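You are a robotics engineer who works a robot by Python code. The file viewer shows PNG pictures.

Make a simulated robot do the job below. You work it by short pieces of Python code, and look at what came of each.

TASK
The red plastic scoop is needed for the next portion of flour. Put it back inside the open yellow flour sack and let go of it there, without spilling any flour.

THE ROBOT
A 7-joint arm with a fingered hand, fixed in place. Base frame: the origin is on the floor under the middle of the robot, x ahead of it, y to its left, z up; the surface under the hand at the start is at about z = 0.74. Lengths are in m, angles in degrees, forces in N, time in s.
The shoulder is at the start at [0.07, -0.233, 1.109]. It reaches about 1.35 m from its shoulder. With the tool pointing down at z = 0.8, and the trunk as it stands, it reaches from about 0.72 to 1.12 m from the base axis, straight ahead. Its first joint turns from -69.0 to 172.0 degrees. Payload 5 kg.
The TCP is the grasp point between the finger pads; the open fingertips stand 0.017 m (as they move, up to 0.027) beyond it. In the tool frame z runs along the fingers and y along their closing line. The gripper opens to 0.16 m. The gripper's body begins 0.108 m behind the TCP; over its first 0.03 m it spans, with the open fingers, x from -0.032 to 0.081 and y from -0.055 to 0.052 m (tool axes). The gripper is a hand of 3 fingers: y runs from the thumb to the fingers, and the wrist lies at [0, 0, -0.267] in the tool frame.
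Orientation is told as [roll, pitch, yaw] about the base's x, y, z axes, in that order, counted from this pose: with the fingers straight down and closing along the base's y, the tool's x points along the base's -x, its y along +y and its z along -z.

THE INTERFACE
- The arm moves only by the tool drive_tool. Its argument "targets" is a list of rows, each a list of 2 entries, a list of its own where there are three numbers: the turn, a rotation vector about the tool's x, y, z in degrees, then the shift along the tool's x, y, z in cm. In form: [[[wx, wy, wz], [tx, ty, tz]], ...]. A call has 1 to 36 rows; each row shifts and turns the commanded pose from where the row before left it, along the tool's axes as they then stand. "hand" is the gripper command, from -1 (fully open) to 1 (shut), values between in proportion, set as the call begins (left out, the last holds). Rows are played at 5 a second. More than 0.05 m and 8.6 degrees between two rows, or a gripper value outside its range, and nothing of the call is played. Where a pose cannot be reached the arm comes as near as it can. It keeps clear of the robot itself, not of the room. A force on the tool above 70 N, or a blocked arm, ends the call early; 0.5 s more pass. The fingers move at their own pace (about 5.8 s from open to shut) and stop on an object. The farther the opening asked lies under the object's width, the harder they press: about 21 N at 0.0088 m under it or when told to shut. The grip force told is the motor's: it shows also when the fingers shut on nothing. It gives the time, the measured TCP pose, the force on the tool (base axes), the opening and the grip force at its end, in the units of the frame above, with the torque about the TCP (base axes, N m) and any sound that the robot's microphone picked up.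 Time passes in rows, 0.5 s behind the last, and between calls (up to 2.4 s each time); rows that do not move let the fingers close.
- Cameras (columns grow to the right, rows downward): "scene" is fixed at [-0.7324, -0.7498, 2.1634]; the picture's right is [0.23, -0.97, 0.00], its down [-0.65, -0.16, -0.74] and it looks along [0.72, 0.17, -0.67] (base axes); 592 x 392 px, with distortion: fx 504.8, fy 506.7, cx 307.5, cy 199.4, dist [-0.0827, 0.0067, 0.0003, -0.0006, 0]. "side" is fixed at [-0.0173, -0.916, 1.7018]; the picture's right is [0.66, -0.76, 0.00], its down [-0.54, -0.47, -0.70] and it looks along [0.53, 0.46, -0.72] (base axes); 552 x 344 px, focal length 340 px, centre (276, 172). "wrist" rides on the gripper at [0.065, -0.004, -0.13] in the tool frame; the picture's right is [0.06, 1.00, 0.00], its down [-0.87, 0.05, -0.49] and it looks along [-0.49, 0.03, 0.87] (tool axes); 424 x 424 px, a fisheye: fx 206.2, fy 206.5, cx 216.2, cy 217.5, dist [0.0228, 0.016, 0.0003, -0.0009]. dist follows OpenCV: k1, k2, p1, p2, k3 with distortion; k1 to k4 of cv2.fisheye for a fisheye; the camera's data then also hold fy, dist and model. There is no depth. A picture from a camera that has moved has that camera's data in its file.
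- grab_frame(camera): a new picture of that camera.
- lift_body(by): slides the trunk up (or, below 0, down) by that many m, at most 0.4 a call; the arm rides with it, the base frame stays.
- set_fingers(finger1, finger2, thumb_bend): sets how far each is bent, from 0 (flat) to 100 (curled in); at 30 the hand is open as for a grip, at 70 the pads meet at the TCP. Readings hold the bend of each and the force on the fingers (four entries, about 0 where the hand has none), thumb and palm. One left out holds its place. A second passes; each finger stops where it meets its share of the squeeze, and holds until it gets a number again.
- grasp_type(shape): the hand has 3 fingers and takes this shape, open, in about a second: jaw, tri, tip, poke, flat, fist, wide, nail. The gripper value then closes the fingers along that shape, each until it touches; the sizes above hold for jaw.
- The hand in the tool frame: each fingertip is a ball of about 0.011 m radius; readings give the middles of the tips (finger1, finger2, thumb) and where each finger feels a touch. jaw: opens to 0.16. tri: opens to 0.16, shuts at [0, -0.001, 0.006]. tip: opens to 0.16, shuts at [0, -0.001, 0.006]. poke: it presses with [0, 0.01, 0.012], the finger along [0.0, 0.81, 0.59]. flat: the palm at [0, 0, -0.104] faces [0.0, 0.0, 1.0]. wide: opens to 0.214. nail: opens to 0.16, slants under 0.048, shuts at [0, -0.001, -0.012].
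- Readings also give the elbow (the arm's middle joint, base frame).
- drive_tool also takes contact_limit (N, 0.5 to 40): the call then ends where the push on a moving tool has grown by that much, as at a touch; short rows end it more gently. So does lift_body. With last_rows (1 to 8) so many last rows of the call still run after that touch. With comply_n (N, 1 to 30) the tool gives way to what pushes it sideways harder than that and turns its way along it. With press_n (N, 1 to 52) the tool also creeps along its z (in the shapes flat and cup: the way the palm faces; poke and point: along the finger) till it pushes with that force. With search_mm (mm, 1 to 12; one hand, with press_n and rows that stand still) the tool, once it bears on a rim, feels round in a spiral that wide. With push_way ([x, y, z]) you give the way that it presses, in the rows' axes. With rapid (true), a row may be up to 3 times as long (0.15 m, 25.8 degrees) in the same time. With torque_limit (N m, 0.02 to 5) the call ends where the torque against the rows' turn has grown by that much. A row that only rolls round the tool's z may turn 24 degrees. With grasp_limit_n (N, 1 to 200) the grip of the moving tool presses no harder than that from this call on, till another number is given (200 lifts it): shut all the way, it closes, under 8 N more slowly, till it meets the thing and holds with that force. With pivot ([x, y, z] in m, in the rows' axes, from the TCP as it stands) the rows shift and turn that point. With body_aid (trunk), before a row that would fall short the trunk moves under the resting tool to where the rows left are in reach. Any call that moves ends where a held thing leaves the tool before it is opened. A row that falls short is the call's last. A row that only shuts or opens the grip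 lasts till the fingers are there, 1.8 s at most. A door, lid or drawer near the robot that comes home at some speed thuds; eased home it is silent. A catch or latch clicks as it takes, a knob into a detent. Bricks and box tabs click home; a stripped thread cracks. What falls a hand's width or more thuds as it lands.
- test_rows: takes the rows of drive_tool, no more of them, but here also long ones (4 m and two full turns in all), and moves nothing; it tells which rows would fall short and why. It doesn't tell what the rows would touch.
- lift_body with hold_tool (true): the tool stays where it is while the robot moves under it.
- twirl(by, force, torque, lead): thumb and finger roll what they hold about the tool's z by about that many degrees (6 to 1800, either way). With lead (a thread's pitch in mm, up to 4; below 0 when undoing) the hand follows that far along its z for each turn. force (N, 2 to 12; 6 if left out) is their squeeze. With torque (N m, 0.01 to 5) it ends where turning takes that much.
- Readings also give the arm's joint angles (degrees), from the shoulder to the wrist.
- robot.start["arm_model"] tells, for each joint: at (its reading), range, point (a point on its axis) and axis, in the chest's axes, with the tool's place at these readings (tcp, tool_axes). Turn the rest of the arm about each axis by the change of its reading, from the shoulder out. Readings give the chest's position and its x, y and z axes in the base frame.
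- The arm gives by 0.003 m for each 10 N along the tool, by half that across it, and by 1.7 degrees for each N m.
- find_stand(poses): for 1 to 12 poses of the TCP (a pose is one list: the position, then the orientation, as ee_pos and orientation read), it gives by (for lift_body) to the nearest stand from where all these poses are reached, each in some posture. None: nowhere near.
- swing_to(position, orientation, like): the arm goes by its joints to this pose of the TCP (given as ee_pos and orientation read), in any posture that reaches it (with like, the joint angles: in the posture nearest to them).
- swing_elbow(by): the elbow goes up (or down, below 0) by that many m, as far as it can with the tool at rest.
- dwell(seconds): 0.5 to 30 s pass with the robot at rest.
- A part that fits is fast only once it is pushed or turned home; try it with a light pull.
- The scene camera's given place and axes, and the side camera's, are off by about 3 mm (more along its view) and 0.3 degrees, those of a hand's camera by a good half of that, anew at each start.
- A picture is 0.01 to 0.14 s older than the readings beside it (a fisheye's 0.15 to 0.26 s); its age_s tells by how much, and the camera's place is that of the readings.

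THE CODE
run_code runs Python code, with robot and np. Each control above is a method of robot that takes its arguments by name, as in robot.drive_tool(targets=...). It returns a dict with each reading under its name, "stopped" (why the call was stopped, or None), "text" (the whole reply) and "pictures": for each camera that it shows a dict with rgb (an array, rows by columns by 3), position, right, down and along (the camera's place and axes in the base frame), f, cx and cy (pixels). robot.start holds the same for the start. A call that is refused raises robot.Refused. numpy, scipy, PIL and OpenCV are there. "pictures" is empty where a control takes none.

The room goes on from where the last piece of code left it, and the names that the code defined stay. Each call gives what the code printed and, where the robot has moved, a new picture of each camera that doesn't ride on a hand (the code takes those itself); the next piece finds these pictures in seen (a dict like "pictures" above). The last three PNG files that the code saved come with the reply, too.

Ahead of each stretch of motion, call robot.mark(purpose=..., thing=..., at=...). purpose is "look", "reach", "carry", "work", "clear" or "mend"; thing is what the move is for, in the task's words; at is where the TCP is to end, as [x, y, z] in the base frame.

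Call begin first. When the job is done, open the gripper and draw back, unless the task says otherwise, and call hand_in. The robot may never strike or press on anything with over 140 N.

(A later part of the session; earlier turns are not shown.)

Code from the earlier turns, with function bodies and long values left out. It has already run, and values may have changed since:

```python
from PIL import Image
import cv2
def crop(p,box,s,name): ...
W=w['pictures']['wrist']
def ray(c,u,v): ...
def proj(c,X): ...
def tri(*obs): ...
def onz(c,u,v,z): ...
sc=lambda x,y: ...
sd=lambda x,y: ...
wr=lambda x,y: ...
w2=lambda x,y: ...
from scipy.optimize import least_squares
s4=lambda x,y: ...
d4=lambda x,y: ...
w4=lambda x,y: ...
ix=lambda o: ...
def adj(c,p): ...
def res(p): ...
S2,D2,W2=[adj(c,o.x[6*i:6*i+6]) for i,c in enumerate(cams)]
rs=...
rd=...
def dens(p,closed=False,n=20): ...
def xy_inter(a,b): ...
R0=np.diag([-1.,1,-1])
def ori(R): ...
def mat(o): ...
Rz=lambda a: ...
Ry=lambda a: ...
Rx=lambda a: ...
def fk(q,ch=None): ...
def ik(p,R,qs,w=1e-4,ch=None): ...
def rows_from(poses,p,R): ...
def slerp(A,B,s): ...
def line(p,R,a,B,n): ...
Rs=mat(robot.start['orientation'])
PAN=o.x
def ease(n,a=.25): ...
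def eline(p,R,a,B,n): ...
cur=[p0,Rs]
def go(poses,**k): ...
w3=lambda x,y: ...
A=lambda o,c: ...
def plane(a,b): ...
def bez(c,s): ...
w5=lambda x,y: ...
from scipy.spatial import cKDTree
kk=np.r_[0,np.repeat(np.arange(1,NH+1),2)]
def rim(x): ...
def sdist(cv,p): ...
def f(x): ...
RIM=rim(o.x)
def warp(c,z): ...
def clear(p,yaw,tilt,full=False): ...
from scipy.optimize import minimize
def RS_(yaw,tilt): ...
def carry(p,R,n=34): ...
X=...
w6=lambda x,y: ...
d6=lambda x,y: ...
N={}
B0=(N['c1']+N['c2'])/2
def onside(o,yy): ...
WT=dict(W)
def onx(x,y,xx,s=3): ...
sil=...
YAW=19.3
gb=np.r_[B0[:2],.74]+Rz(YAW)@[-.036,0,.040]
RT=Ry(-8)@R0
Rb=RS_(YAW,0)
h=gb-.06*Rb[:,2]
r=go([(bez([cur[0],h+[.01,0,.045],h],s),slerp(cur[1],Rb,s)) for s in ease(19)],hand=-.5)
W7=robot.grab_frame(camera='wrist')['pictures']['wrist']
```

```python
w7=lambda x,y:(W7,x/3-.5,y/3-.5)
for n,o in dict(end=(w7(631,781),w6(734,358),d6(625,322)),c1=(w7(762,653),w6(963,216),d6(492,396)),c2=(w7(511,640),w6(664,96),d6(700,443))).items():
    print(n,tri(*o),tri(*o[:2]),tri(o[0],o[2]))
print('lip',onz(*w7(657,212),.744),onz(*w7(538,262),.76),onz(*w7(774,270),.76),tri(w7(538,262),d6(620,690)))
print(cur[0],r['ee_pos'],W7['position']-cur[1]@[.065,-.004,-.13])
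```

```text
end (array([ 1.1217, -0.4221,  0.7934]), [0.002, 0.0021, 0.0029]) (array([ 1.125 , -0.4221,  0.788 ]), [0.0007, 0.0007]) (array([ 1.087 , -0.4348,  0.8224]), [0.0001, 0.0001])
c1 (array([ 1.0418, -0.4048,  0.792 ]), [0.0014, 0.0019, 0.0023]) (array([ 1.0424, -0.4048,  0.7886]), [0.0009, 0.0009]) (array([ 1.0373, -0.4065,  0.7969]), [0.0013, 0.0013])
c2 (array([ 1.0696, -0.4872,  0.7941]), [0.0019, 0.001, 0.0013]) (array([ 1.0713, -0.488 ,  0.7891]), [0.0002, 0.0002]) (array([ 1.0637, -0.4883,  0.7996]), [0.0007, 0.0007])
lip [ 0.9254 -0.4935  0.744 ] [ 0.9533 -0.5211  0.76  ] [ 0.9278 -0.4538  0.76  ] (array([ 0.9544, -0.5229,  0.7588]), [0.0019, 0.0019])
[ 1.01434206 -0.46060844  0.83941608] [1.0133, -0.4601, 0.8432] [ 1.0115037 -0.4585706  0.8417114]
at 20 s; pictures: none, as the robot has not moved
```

```python
tg=gb+[.001,-.001,-.005]
r=go(eline(*cur,tg,Rb,6),contact_limit=8)
if not r['stopped']:
    r=go([tuple(cur)]*3,hand=1)
W8=robot.grab_frame(camera='wrist')['pictures']['wrist']
crop(W8,(0,0,424,424),3,'c.png')
```

```text
time: 23.3
ee_pos: [1.0223, -0.4586, 0.7774]
orientation: [0.0, -8.2, 19.1]
wrist_force: [0.1, -0.5, 0.3]
wrist_torque: [0.01, -0.03, 0.02]
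grip_width: 0.1194
gripper_force: 0.0
shape: jaw
bend: [40.0, 40.0, 41.0]
finger forces: [0.0, 0.0, 0.1, 0.1, 0.0, 0.0]
fingertips: [[0.0145, 0.0701, 0.0068], [-0.0152, 0.0714, 0.0059], [-0.0002, -0.0722, 0.0052]]
joint angles: [101.1, 34.2, -121.6, 56.2, -64.8, 20.4, 6.5]
elbow: [0.5462, -0.522, 1.2354]
joints allow a turn about the tool's z of: [180.0, -190.0]
trunk travel left (down, up): [-0.55, 0.39]
chest position: [0.0068, -0.0058, 1.1597]
chest axes: [[1.0, 0.0, -0.0057], [0.0, 1.0, 0.0046], [0.0057, -0.0046, 1.0]]
time: 26.3
ee_pos: [1.0222, -0.4584, 0.7773]
orientation: [0.0, -8.2, 19.1]
wrist_force: [0.4, 0.1, 0.2]
mean force: [0.08, 0.06, 0.18]
wrist_torque: [0.0, 0.02, 0.01]
grip_width: 0.0783
gripper_force: 21.5
shape: jaw
bend: [53.0, 52.0, 49.0]
finger forces: [10.4, 10.4, 0.0, 0.0, 21.0, 0.1]
fingertips: [[0.0153, 0.0454, 0.0061], [-0.0152, 0.0466, 0.0072], [0.0, -0.0552, 0.0057]]
touch: [[0.0153, 0.0365, 0.0061], [-0.0159, 0.0389, 0.0061], [0.0001, -0.0461, 0.0045]]
joint angles: [101.2, 34.2, -121.6, 56.2, -64.8, 20.3, 6.6]
elbow: [0.5489, -0.5224, 1.2343]
joints allow a turn about the tool's z of: [180.0, -190.0]
trunk travel left (down, up): [-0.55, 0.39]
chest position: [0.0068, -0.0058, 1.1597]
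chest axes: [[1.0, 0.0, -0.0056], [0.0, 1.0, 0.0046], [0.0056, -0.0046, 1.0]]
at 26 s; pictures: scene, side, c.png
```

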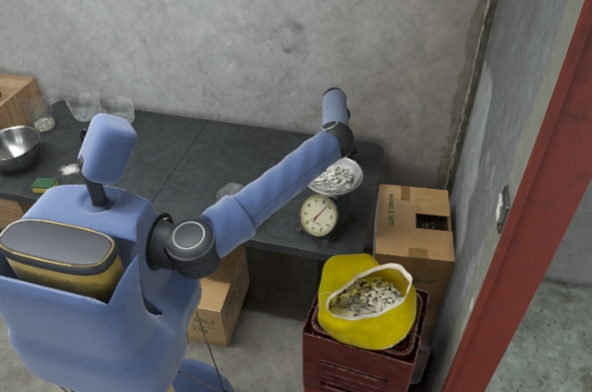

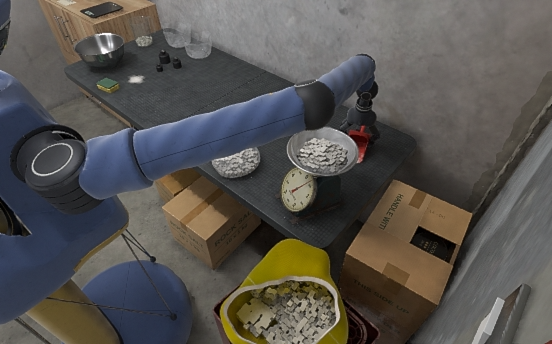

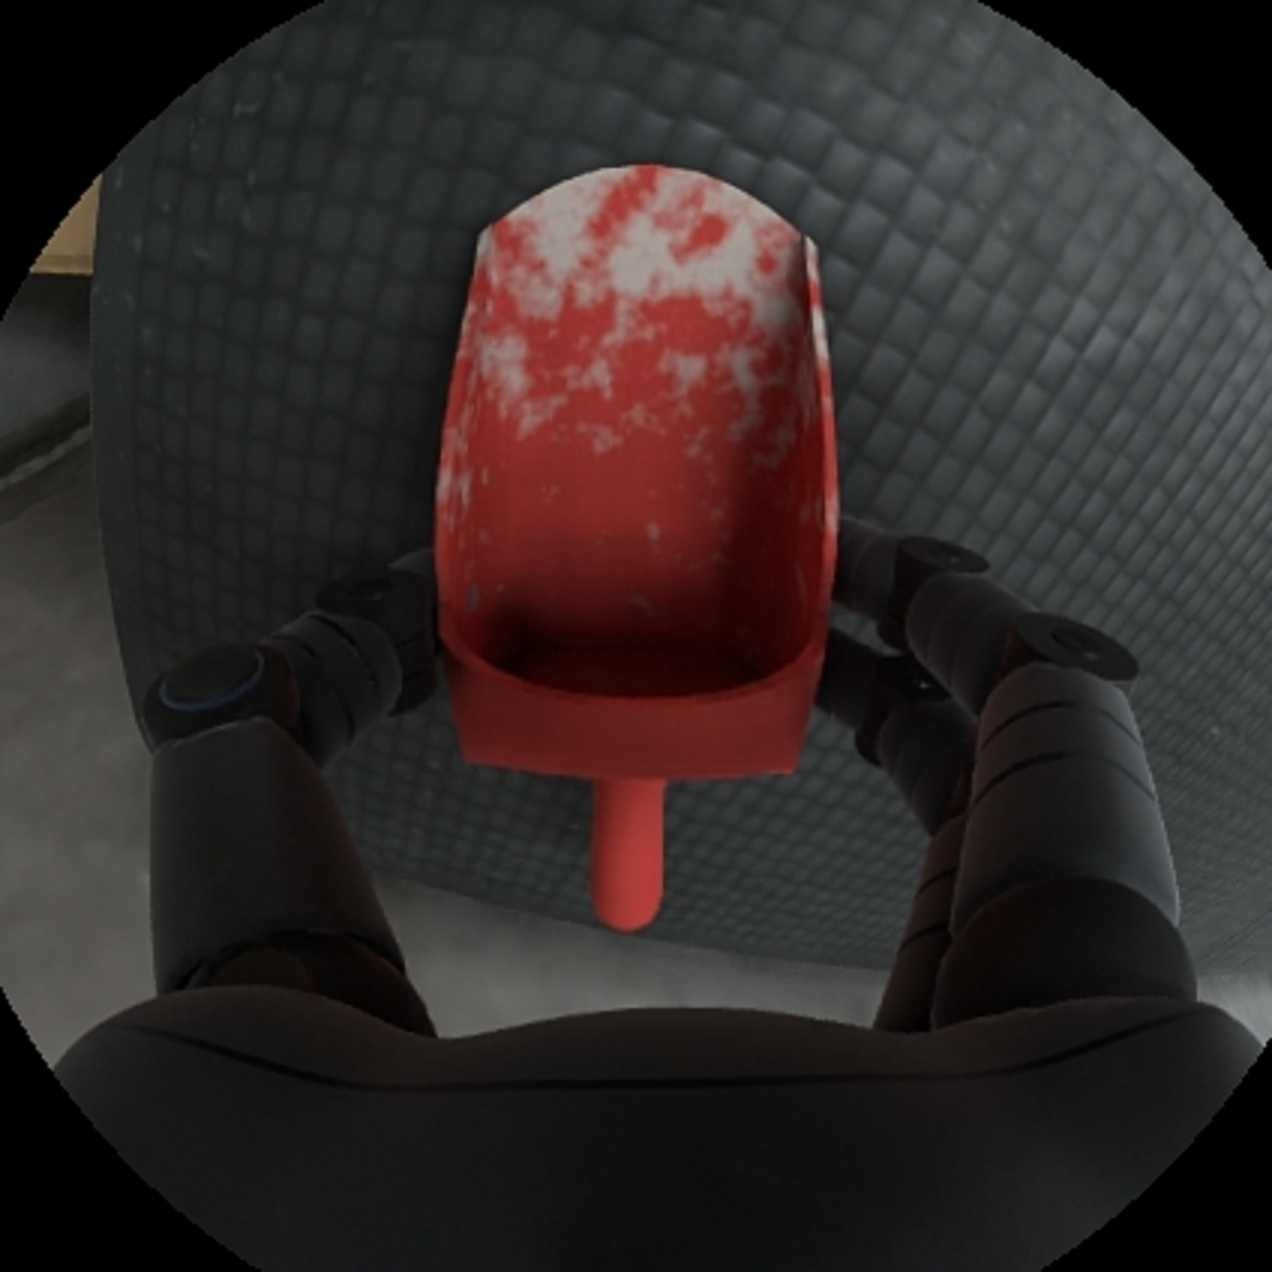

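```python
GP,GR=np.array(r['ee_pos']),mat(r['orientation'])
robot.mark(purpose='carry',thing='red plastic scoop',at=[.225,-.705,.83])
r=robot.lift_body(by=.33);print(r['text'])
if r['stopped']: cur[:]=[np.array(r['ee_pos']),mat(r['orientation'])]
else: cur[0]=cur[0]+[0,0,.33]
print(cur[0])
W9=robot.grab_frame(camera='wrist')['pictures']['wrist']
crop(W9,(0,0,424,424),3,'c.png')
```

```text
time: 31.1
ee_pos: [1.0222, -0.458, 1.1069]
orientation: [0.0, -8.2, 19.1]
wrist_force: [0.5, 0.0, 0.1]
wrist_torque: [0.04, 0.02, -0.01]
grip_width: 0.0783
gripper_force: 21.3
shape: jaw
bend: [53.0, 52.0, 49.0]
finger forces: [10.5, 10.2, 0.1, 0.0, 20.8, 0.1]
fingertips: [[0.0153, 0.0454, 0.0061], [-0.0152, 0.0466, 0.0072], [0.0, -0.0552, 0.0057]]
touch: [[0.0149, 0.0366, 0.0056], [-0.0156, 0.0393, 0.0061], [0.0002, -0.0457, 0.0051]]
joint angles: [101.8, 34.2, -122.9, 57.0, -64.0, 21.0, 7.4]
elbow: [0.5446, -0.5205, 1.5626]
trunk travel left (down, up): [-0.88, 0.06]
chest position: [0.0089, -0.0077, 1.4879]
chest axes: [[1.0, 0.0, -0.0058], [0.0, 1.0, 0.0046], [0.0058, -0.0046, 1.0]]
[ 1.02322317 -0.45884852  1.105     ]
at 31 s; pictures: scene, side, c.png
```

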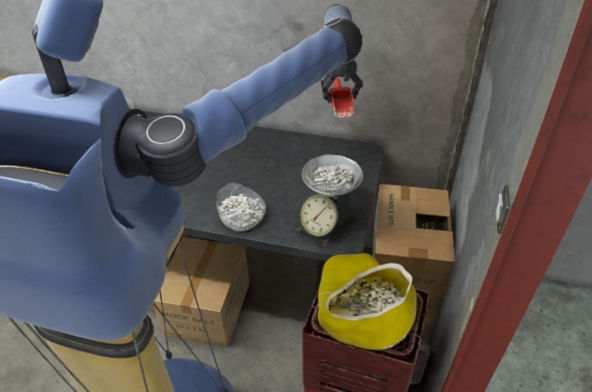

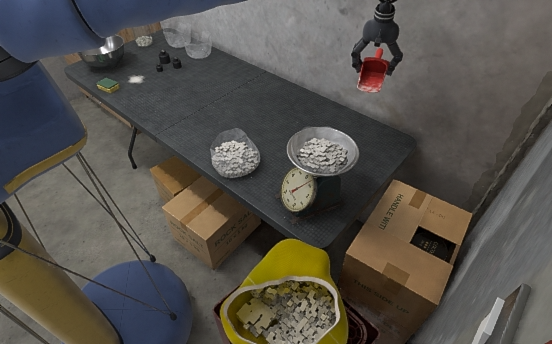

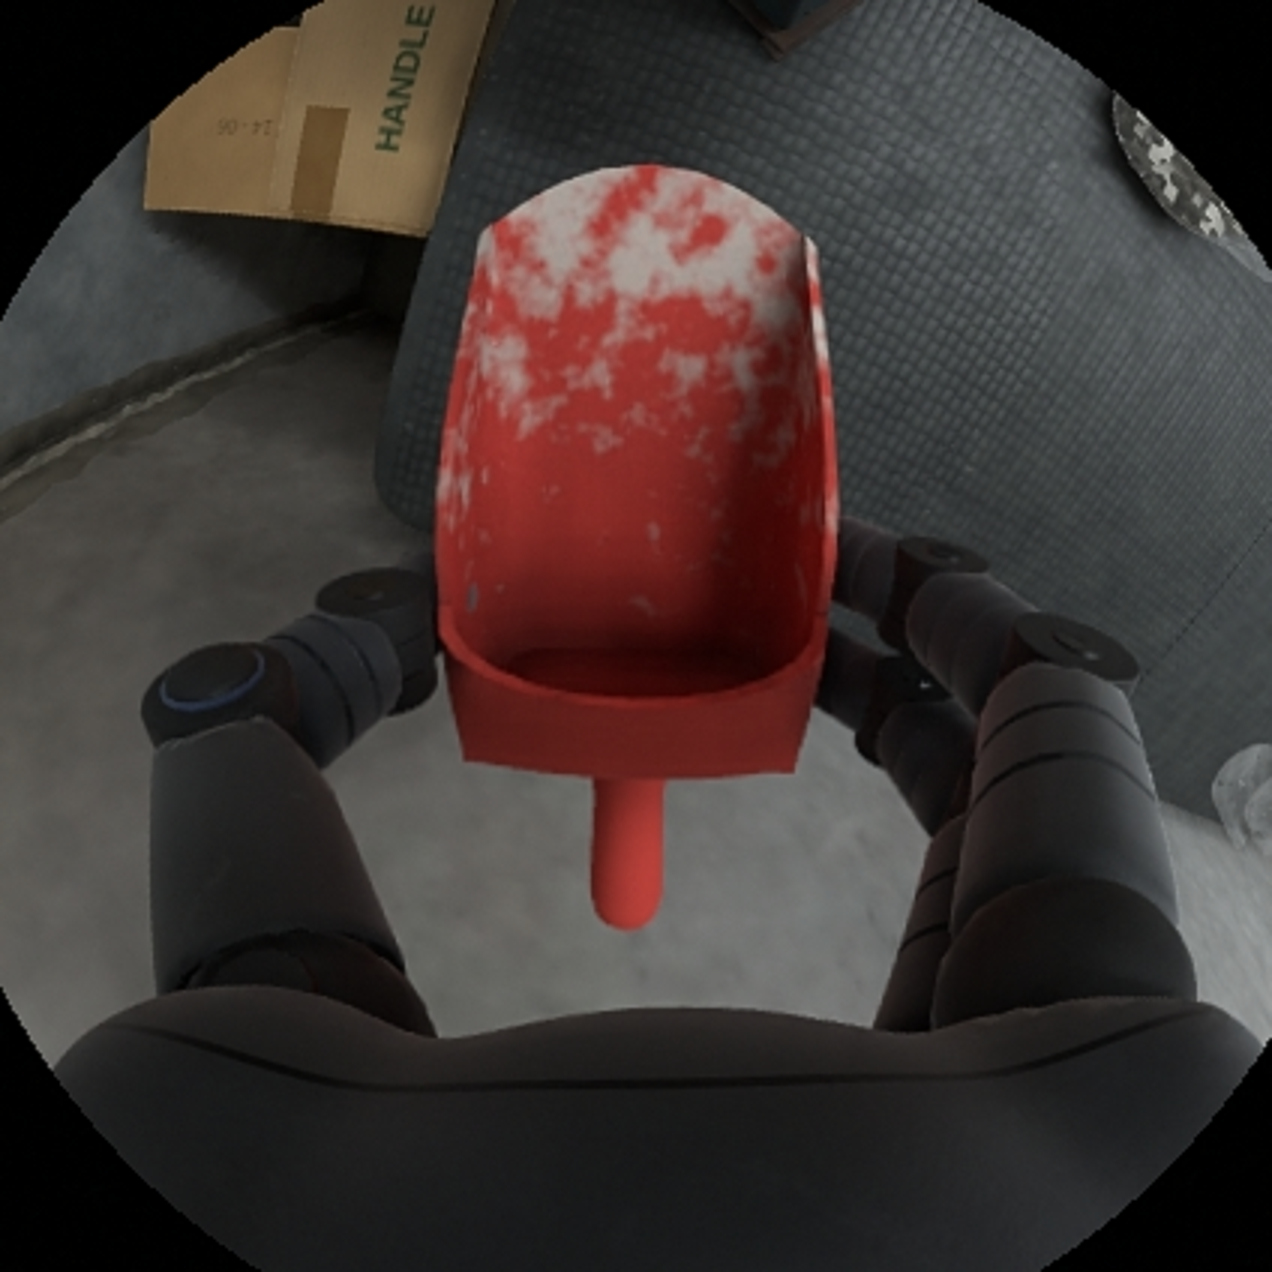

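```python
SC=np.array([[-.103,0,-.036],[-.097,.02,-.034],[-.097,-.02,-.034],[-.086,.037,-.018],[-.086,-.037,-.018],[.036,.043,.015],[.036,-.043,.015],[.036,.035,-.036],[.036,-.035,-.036],[-.02,.042,.012],[-.02,-.042,.012],[.118,0,.013]])+[0,-.004,0]
hov=np.array([.232,-.708,1.025])
ps=[(bez([cur[0],[.86,-.80,1.12],[.36,-.80,1.13],hov],s),RS_(YAW+(-63-YAW)*s,8*s**2)) for s in ease(32,.22)]
rows=rows_from(ps+[(np.array([.23,-.708,.87]),RS_(-63,8)),(np.array([.22,-.712,.815]),RS_(-63,0))],*cur)
t=robot.test_rows(targets=rows)['text'];print(np.linalg.norm(np.array(rows)[:-2],axis=2).max(0),t)
pc=min(np.min(np.hypot(np.maximum(0,np.linalg.norm((X:=SC@RT@B.T+a)[:,:2]-PAN[:2],axis=1)-PAN[3]),X[:,2]-PAN[2])) for a,B in ps)
rc=min(cKDTree(RIM).query(SC@RT@B.T+a)[0].min() for a,B in ps);print(pc,rc)
if 'every row is in reach' in t and pc>.05 and rc>.04:
    r=go(ps)
    W10=robot.grab_frame(camera='wrist')['pictures']['wrist']
    crop(W10,(0,0,424,424),3,'c.png')
```

```text
[3.34096666 4.17846133] every row is in reach
fingertips at the last pose, as now bent (base frame): [[0.253, -0.679, 0.808], [0.268, -0.704, 0.812], [0.171, -0.737, 0.811]]
0.10694726130892064 0.06589089814935574
time: 38.5
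ee_pos: [0.2327, -0.7062, 1.0252]
orientation: [0.0, -16.0, -63.0]
wrist_force: [0.4, -0.2, 0.3]
wrist_torque: [0.02, 0.05, 0.05]
grip_width: 0.0783
gripper_force: 20.3
shape: jaw
bend: [53.0, 52.0, 49.0]
finger forces: [10.7, 10.4, 0.0, 0.1, 21.1, 0.1]
fingertips: [[0.0153, 0.0454, 0.0061], [-0.0152, 0.0466, 0.0072], [0.0, -0.0552, 0.0057]]
touch: [[0.0144, 0.0366, 0.0063], [-0.0163, 0.0385, 0.0058], [0.0001, -0.0456, 0.0051]]
joint angles: [79.0, 122.4, -103.7, 136.6, -64.8, -28.0, 72.7]
elbow: [-0.1956, -0.7255, 1.5283]
joints allow a turn about the tool's z of: [100.0, -240.0]
trunk travel left (down, up): [-0.88, 0.06]
chest position: [-0.0008, -0.0089, 1.4871]
chest axes: [[1.0, -0.0001, 0.0], [0.0001, 1.0, 0.0062], [0.0, -0.0062, 1.0]]
at 39 s; pictures: scene, side, c.png
```

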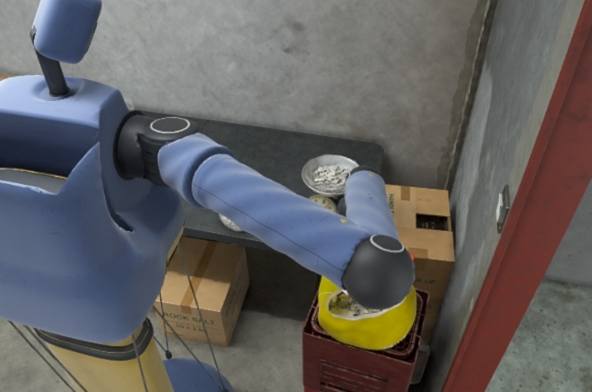

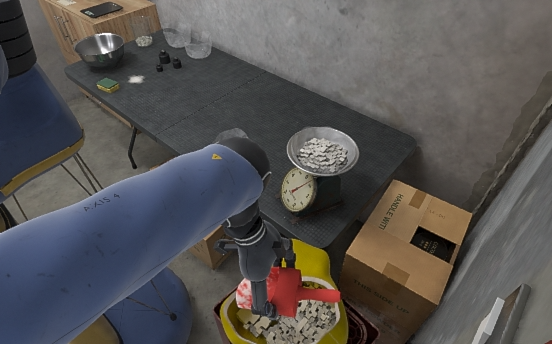

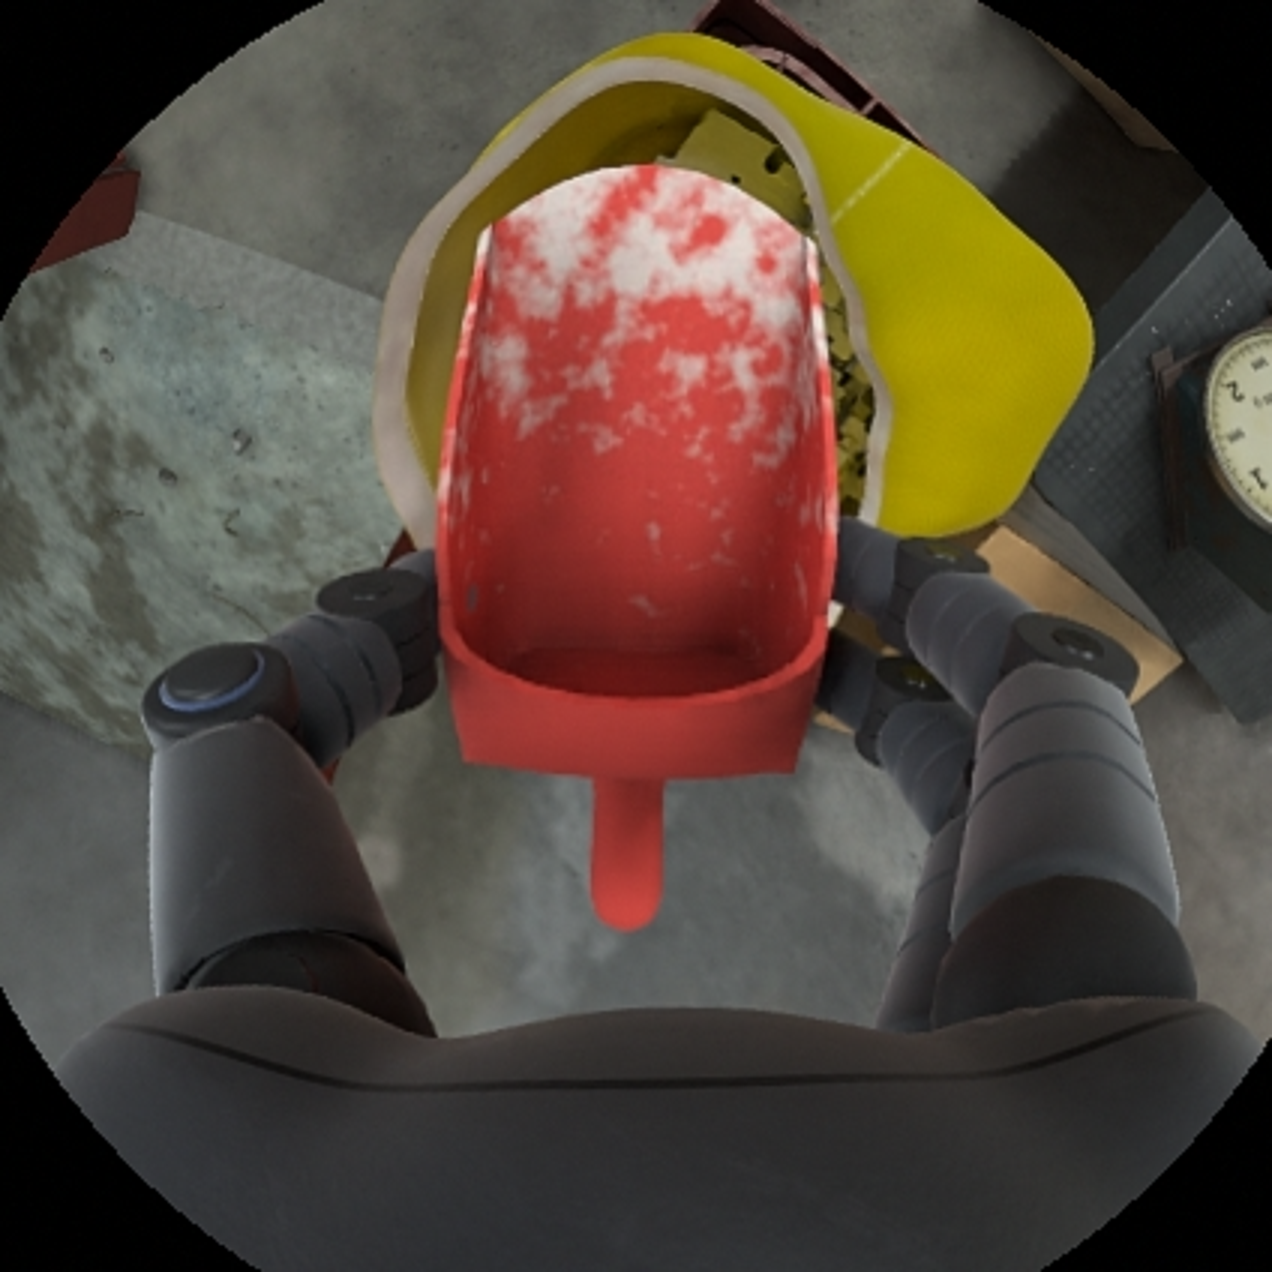

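```python
rw=np.array([(425,530),(398,465),(390,400),(396,330),(412,262),(440,220),(490,168),(540,118),(590,80),(640,68),(700,80),(760,112),(795,150),(818,205),(828,250),(852,300),(862,350),(882,395),(876,450),(870,505),(834,612)],float)/3-.5
def f3(x):
    X=rim(x);return np.r_[sdist(proj(S2,X),rs),sdist(proj(D2,X),rd),.8*sdist(proj(W10,X),rw),x[:13]*kk**2*4,x[13:]*kk**2*10]
x0=np.zeros(26);x0[0]=.11;x0[13]=.9
o=least_squares(f3,least_squares(f,x0).x);RIM=rim(o.x);print(o.cost,o.fun[:62].round(1));print(RIM[::16].round(3))
w10=lambda x,y:(W10,x/3-.5,y/3-.5);d5=lambda x,y:(D2,200+x/5-.5,224+y/5-.5)
print('flour corner',tri(w10(713,106),d5(183,448)),'hole',tri(w10(735,180),d5(255,437)),'notch',tri(w10(773,165),d5(245,398)),'seam',tri(w10(832,222),d5(275,303)),'crate',tri(w10(738,-22),d5(70,425)))
im=np.array(Image.open('c.png'))
for x in (proj(W10,RIM[::4])+.5)*3: cv2.circle(im,tuple(int(a) for a in x),3,(0,255,0),-1)
Image.fromarray(im).save('c.png')
crop(seen['side'],(200,204,380,344),6,'b.png')
pe,Re=np.array(r['ee_pos']),mat(r['orientation'])
im=np.array(Image.open('b.png'))
for x in (proj(D2,SC@RT@Re.T+pe)+.5-[200,204])*6: cv2.circle(im,tuple(int(a) for a in x),4,(0,255,0),-1)
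Image.fromarray(im).save('b.png');print(W10['position'])
```

```text
21.829169048170694 [ 0.3 -1.1 -0.1 -1.  -1.2 -0.3  0.5  0.5 -0.5  0.6 -1.   1.5  0.5  0.8
 -0.2 -0.7  0.8 -0.4  0.3 -0.1  0.3  0.8 -1.2  0.5 -0.5 -0.3  0.8  0.4
  0.6 -0.4  1.8 -0.1  0.9  0.7  0.5 -0.5  1.4 -1.  -0.5  0.8 -1.4  0.3
 -0.7  0.4  0.9 -1.2 -0.5  1.4  0.8 -1.2 -0.9  1.   0.3 -0.7 -0.3  0.7
 -0.8  1.3 -1.4  0.5 -0.2 -1.4]
[[ 0.353 -0.71   0.884]
 [ 0.345 -0.683  0.864]
 [ 0.329 -0.661  0.855]
 [ 0.31  -0.644  0.852]
 [ 0.29  -0.631  0.849]
 [ 0.27  -0.618  0.849]
 [ 0.247 -0.603  0.855]
 [ 0.217 -0.588  0.863]
 [ 0.182 -0.587  0.87 ]
 [ 0.153 -0.605  0.88 ]
 [ 0.137 -0.635  0.894]
 [ 0.13  -0.667  0.909]
 [ 0.128 -0.696  0.92 ]
 [ 0.134 -0.723  0.929]
 [ 0.147 -0.747  0.936]
 [ 0.162 -0.766  0.941]
 [ 0.178 -0.785  0.94 ]
 [ 0.196 -0.803  0.937]
 [ 0.22  -0.817  0.934]
 [ 0.247 -0.826  0.933]
 [ 0.278 -0.827  0.933]
 [ 0.308 -0.817  0.935]
 [ 0.33  -0.795  0.937]
 [ 0.344 -0.767  0.93 ]
 [ 0.352 -0.739  0.91 ]]
flour corner (array([ 0.1939, -0.5831,  0.7479]), [0.001, 0.001]) hole (array([ 0.2248, -0.6116,  0.7527]), [0.0007, 0.0007]) notch (array([ 0.237 , -0.5924,  0.7536]), [0.001, 0.001]) seam (array([ 0.2547, -0.6056,  0.861 ]), [0.001, 0.001]) crate (array([ 0.1662, -0.5087,  0.7153]), [0.0047, 0.0047])
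[ 0.1834 -0.6202  1.1324]
at 39 s; pictures: c.png, b.png
```

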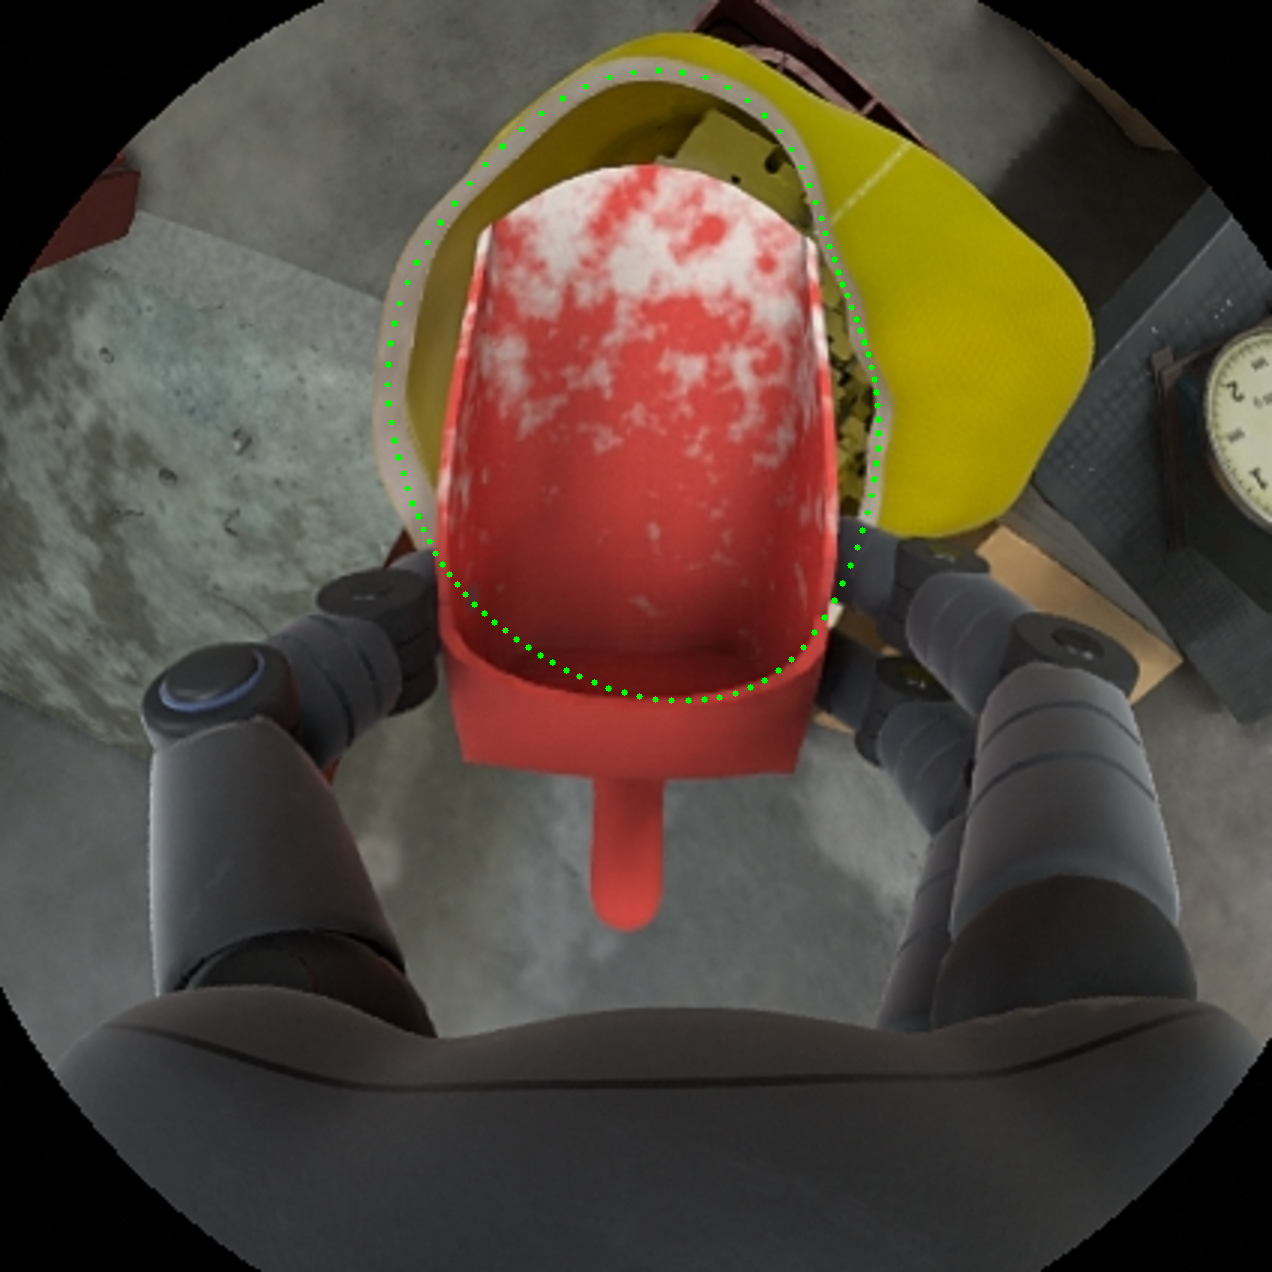

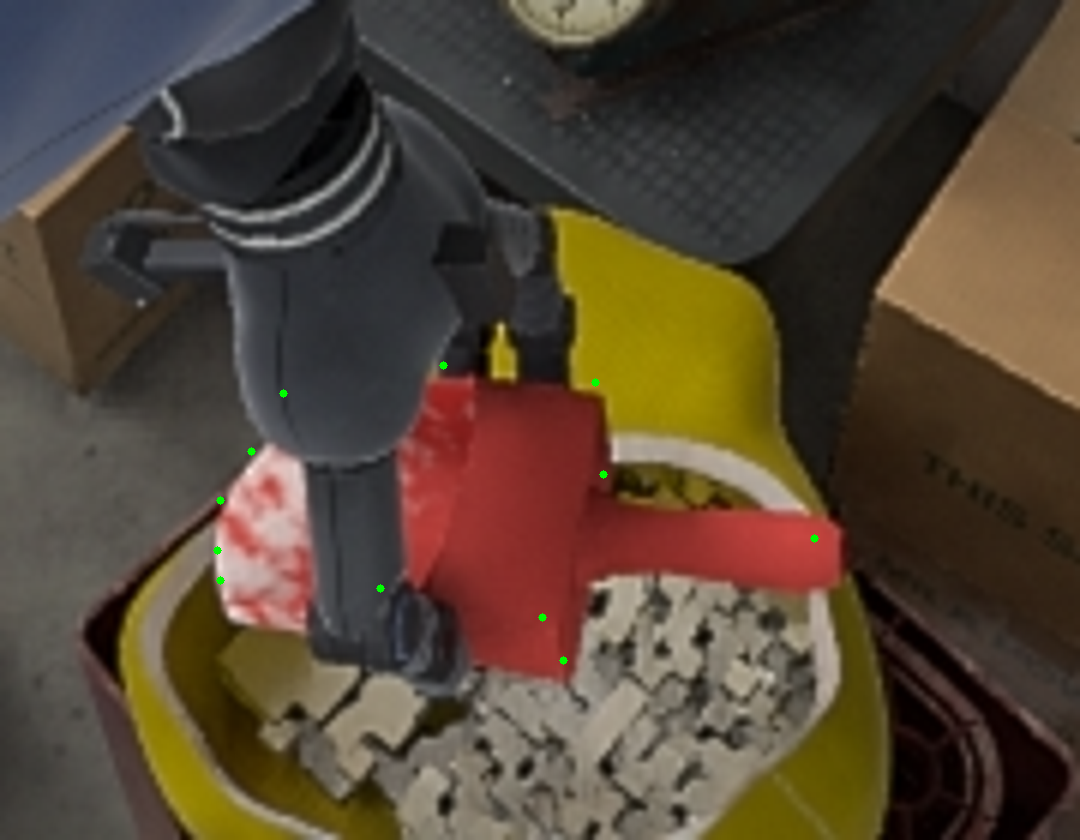

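```python
SC[-1]=[.126,-.004,.013]
HP=[];HR=[]
for x,pl in [(.015,[(.052,.006),(.066,-.011),(.071,-.051),(.043,-.105),(.04,-.14)]),(-.015,[(.052,.006),(.066,-.011),(.071,-.051),(.043,-.105),(.04,-.14)]),(0,[(-.06,.006),(-.066,-.014),(-.075,-.053),(-.043,-.105),(-.04,-.14)])]:
    for y,z in dens(np.array(pl),n=3):HP.append([x,y,z]);HR.append(.014)
HP+=[[.067,0,-.125]];HR+=[.022];HP=np.array(HP);HR=np.array(HR)
cont=(RIM[:,:2]*1000).astype(np.float32)
def clear(p,yaw,tilt,full=False):
    Q=Rz(yaw)@Ry(-tilt);X=np.vstack([SC@Q.T,HP@(Q@RT).T])+p;rad=np.r_[np.zeros(len(SC)),HR];out=[]
    for x,rr in zip(X,rad):
        d=cv2.pointPolygonTest(cont,(float(x[0]*1000),float(x[1]*1000)),True)/1000
        i=np.argmin(np.linalg.norm(RIM[:,:2]-x[:2],axis=1))
        if x[2]>RIM[i,2]: d=np.linalg.norm(RIM-x,axis=1).min()
        else: d+=min(.008,.15*(RIM[i,2]-x[2]))
        out.append(d-rr-.005)
    return np.array(out) if full else min(out)
for z in (.96,.93,.9,.88,.86,.84,.82,.80):
    fo=lambda v:np.sum(np.exp(-clear(np.r_[v[:2],z],v[2]*300,10,True)/.004))
    b=minimize(fo,[.235,-.705,-62/300],method='Nelder-Mead',options=dict(xatol=1e-4,fatol=1e-9))
    c=clear(np.r_[b.x[:2],z],b.x[2]*300,10,True)
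    print(z,b.x[:2].round(3),round(b.x[2]*300,1),'lip %.3f handle %.3f fingers %.3f thumb %.3f cam %.3f'%(c[:5].min(),c[11],c[12:36].min(),c[36:48].min(),c[48]))
# flour height again from the stills, masked to flour only
for nm,a,b in [('white sq',(440,378),(452,397)),('long bar',(535,425),(510,502)),('dark dot',(560,345),(585,428)),('dark2',(480,360),(497,403)),('right',(610,370),(620,465)),('dark gap',(397,476),(372,495))]:
    print(nm,tri((S2,290+a[0]/6-.5,235+a[1]/6-.5),d5(*b)))
```

```text
0.96 [0.988 2.65 ] -61.2 lip 3.358 handle 3.235 fingers 3.335 thumb 3.270 cam 3.384
0.93 [ 0.271 -0.686] -13.6 lip 0.047 handle 0.062 fingers 0.053 thumb 0.055 cam 0.094
0.9 [ 0.239 -0.689] -49.7 lip 0.014 handle 0.014 fingers 0.028 thumb 0.017 cam 0.085
0.88 [ 0.24  -0.695] -55.7 lip 0.015 handle 0.014 fingers 0.016 thumb 0.013 cam 0.072
0.86 [ 0.236 -0.703] -68.2 lip 0.015 handle 0.011 fingers 0.011 thumb 0.011 cam 0.063
0.84 [ 0.232 -0.704] -73.9 lip 0.017 handle 0.008 fingers 0.010 thumb 0.011 cam 0.047
0.82 [ 0.228 -0.704] -76.3 lip 0.018 handle 0.006 fingers 0.008 thumb 0.011 cam 0.028
0.8 [ 0.229 -0.707] -74.0 lip 0.022 handle 0.005 fingers 0.006 thumb 0.010 cam 0.012
white sq (array([ 0.3016, -0.688 ,  0.7879]), [0.0006, 0.0006])
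long bar (array([ 0.2776, -0.7455,  0.7928]), [0.0023, 0.0023])
dark dot (array([ 0.3344, -0.752 ,  0.7931]), [0.0025, 0.0025])
dark2 (array([ 0.3133, -0.7091,  0.7943]), [0.0017, 0.0017])
right (array([ 0.3326, -0.7789,  0.7839]), [0.0006, 0.0006])
dark gap (array([ 0.2417, -0.6795,  0.7689]), [0.0062, 0.0062])
at 39 s; pictures: none, as the robot has not moved
```

```python
for p in ([.238,-.699,.945],[.238,-.699,.90],[.238,-.70,.88],[.235,-.701,.86],[.231,-.703,.84],[.228,-.704,.82],[.228,-.705,.80]):
    c=clear(np.array(p),-67,10,True);print(p,'lip %.3f handle %.3f fingers %.3f thumb %.3f cam %.3f'%(c[:5].min(),c[11],c[12:36].min(),c[36:48].min(),c[48]))
r=go(eline(*cur,np.array([.2375,-.7005,.945]),RS_(-67,10),7))
W11=robot.grab_frame(camera='wrist')['pictures']['wrist']
crop(W11,(0,0,424,424),3,'c.png')
im=np.array(Image.open('c.png'))
for x in (proj(W11,RIM[::4])+.5)*3: cv2.circle(im,tuple(int(a) for a in x),3,(0,255,0),-1)
Image.fromarray(im).save('c.png')
```

```text
[0.238, -0.699, 0.945] lip 0.032 handle 0.043 fingers 0.063 thumb 0.023 cam 0.136
[0.238, -0.699, 0.9] lip 0.012 handle 0.009 fingers 0.034 thumb 0.015 cam 0.098
[0.238, -0.7, 0.88] lip 0.010 handle 0.011 fingers 0.021 thumb 0.011 cam 0.081
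[0.235, -0.701, 0.86] lip 0.015 handle 0.013 fingers 0.010 thumb 0.011 cam 0.062
[0.231, -0.703, 0.84] lip 0.022 handle 0.014 fingers 0.007 thumb 0.009 cam 0.043
[0.228, -0.704, 0.82] lip 0.025 handle 0.013 fingers 0.004 thumb 0.008 cam 0.024
[0.228, -0.705, 0.8] lip 0.026 handle 0.012 fingers 0.002 thumb 0.008 cam 0.009
time: 40.3
ee_pos: [0.238, -0.7, 0.9472]
orientation: [-0.3, -18.5, -67.0]
wrist_force: [0.1, 0.5, -0.1]
wrist_torque: [0.04, 0.0, 0.0]
grip_width: 0.0783
gripper_force: 21.5
shape: jaw
bend: [53.0, 52.0, 49.0]
finger forces: [10.5, 10.4, 0.0, 0.1, 21.0, 0.0]
fingertips: [[0.0153, 0.0454, 0.0061], [-0.0152, 0.0466, 0.0072], [0.0, -0.0552, 0.0057]]
touch: [[0.0145, 0.037, 0.0068], [-0.016, 0.0386, 0.0064], [0.0, -0.0461, 0.0051]]
joint angles: [80.8, 116.4, -117.8, 133.1, -54.4, -38.6, 74.4]
elbow: [-0.1462, -0.7502, 1.508]
joints allow a turn about the tool's z of: [100.0, -240.0]
trunk travel left (down, up): [-0.88, 0.06]
chest position: [-0.0002, -0.009, 1.4898]
chest axes: [[1.0, -0.0001, -0.0003], [0.0001, 1.0, 0.0063], [0.0003, -0.0063, 1.0]]
at 41 s; pictures: scene, side, c.png
```

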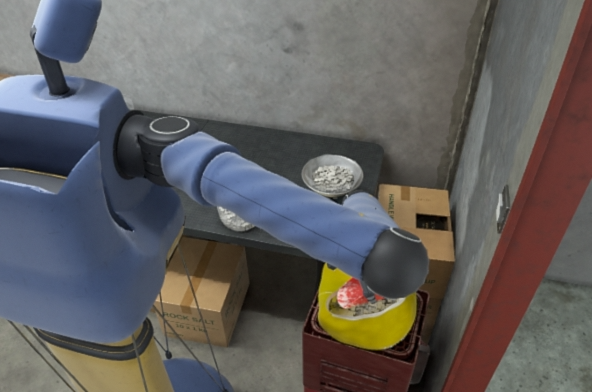

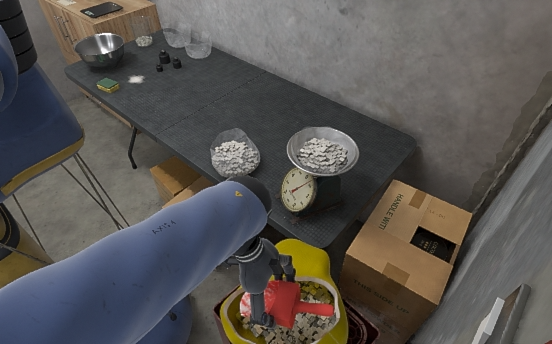

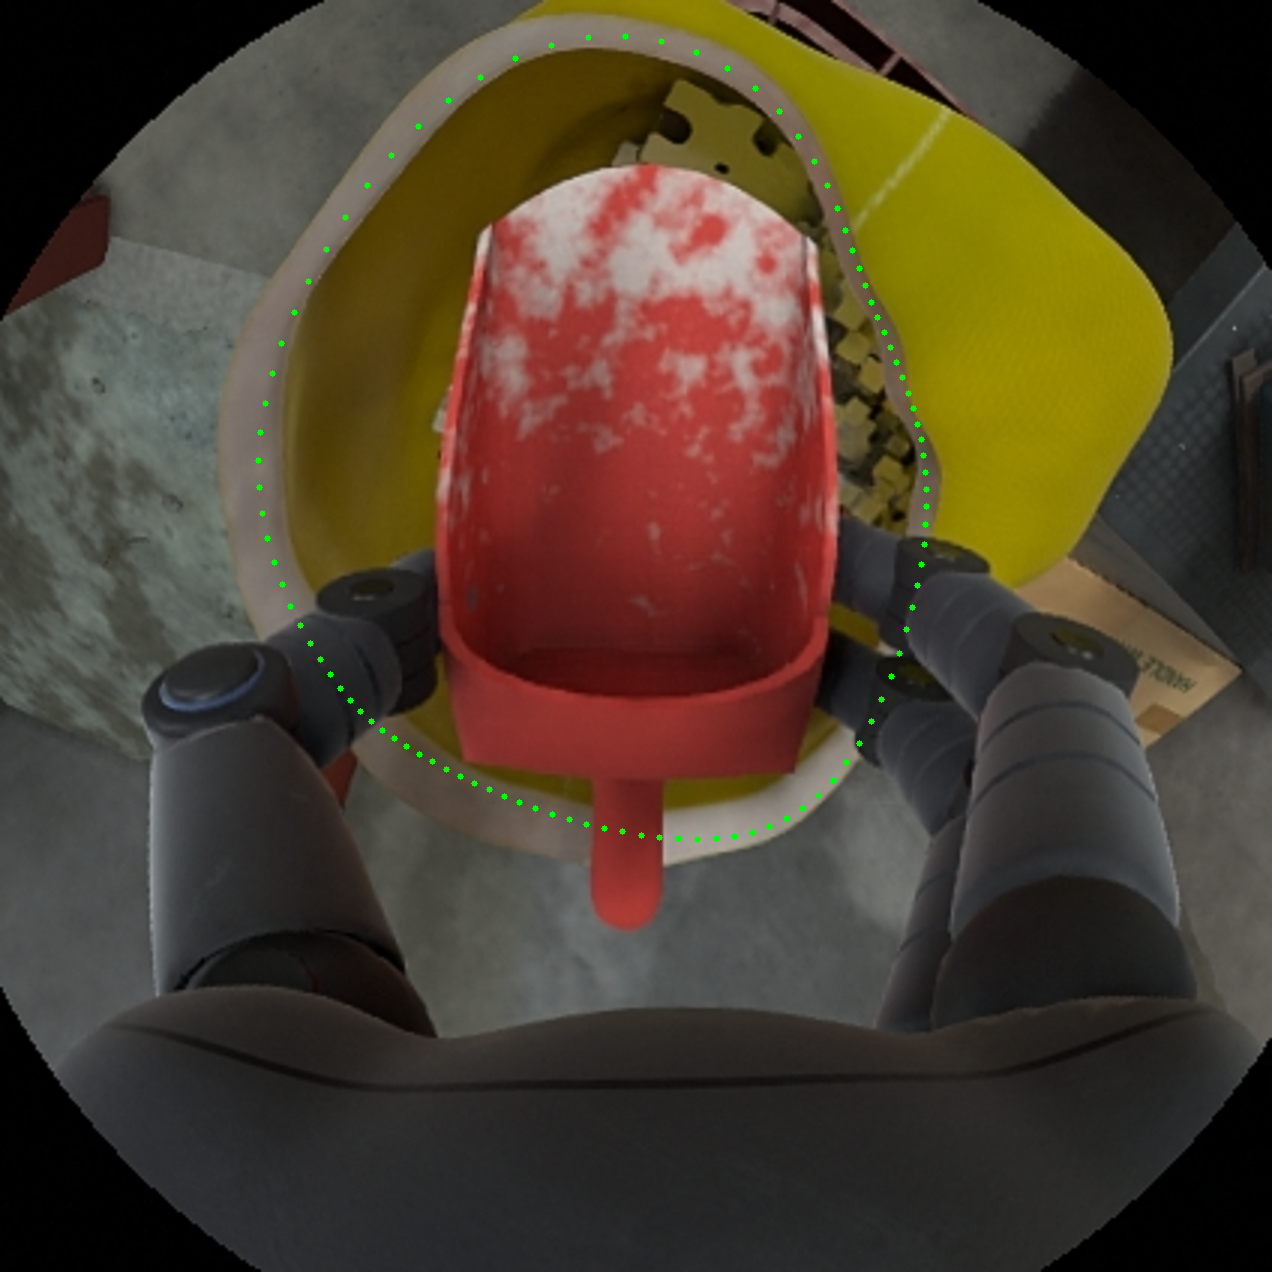

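```python
wp=np.array([[.2375,-.7005,.945],[.238,-.699,.90],[.238,-.70,.88],[.235,-.7015,.86],[.230,-.7035,.84],[.2275,-.705,.82],[.2275,-.7055,.808]])
zz=np.linspace(.945,.808,15)[1:]
ps=[(np.array([np.interp(z,wp[::-1,2],wp[::-1,0]),np.interp(z,wp[::-1,2],wp[::-1,1]),z]),RS_(np.interp(z,[.83,.88],[-70,-67]),np.interp(z,[.82,.88],[7,10]))) for z in zz]
t=robot.test_rows(targets=rows_from(ps,*cur))['text'];print(t)
if 'every row is in reach' in t:
    r=go(ps,contact_limit=3)
    W12=robot.grab_frame(camera='wrist')['pictures']['wrist']
    crop(W12,(0,0,424,424),3,'c.png')
```

```text
every row is in reach
fingertips at the last pose, as now bent (base frame): [[0.265, -0.678, 0.799], [0.277, -0.704, 0.807], [0.176, -0.725, 0.804]]
time: 47.6
ee_pos: [0.2279, -0.7049, 0.8089]
orientation: [0.1, -15.4, -70.2]
wrist_force: [-0.4, 0.0, 2.0]
wrist_torque: [0.0, -0.02, 0.02]
grip_width: 0.0783
gripper_force: 21.6
shape: jaw
bend: [53.0, 52.0, 49.0]
finger forces: [10.5, 10.6, 0.0, 0.0, 21.1, 0.0]
fingertips: [[0.0153, 0.0454, 0.0061], [-0.0152, 0.0466, 0.0072], [0.0, -0.0552, 0.0057]]
touch: [[0.0143, 0.0368, 0.0054], [-0.0163, 0.0388, 0.0062], [0.0002, -0.0466, 0.0042]]
joint angles: [65.1, 101.7, -126.4, 121.2, -26.6, -37.3, 72.7]
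elbow: [-0.0146, -0.7894, 1.5046]
joints allow a turn about the tool's z of: [100.0, -240.0]
trunk travel left (down, up): [-0.88, 0.06]
chest position: [0.001, -0.0095, 1.4899]
chest axes: [[1.0, 0.0, -0.0006], [0.0, 1.0, 0.0064], [0.0006, -0.0064, 1.0]]
at 49 s; pictures: scene, side, c.png
```

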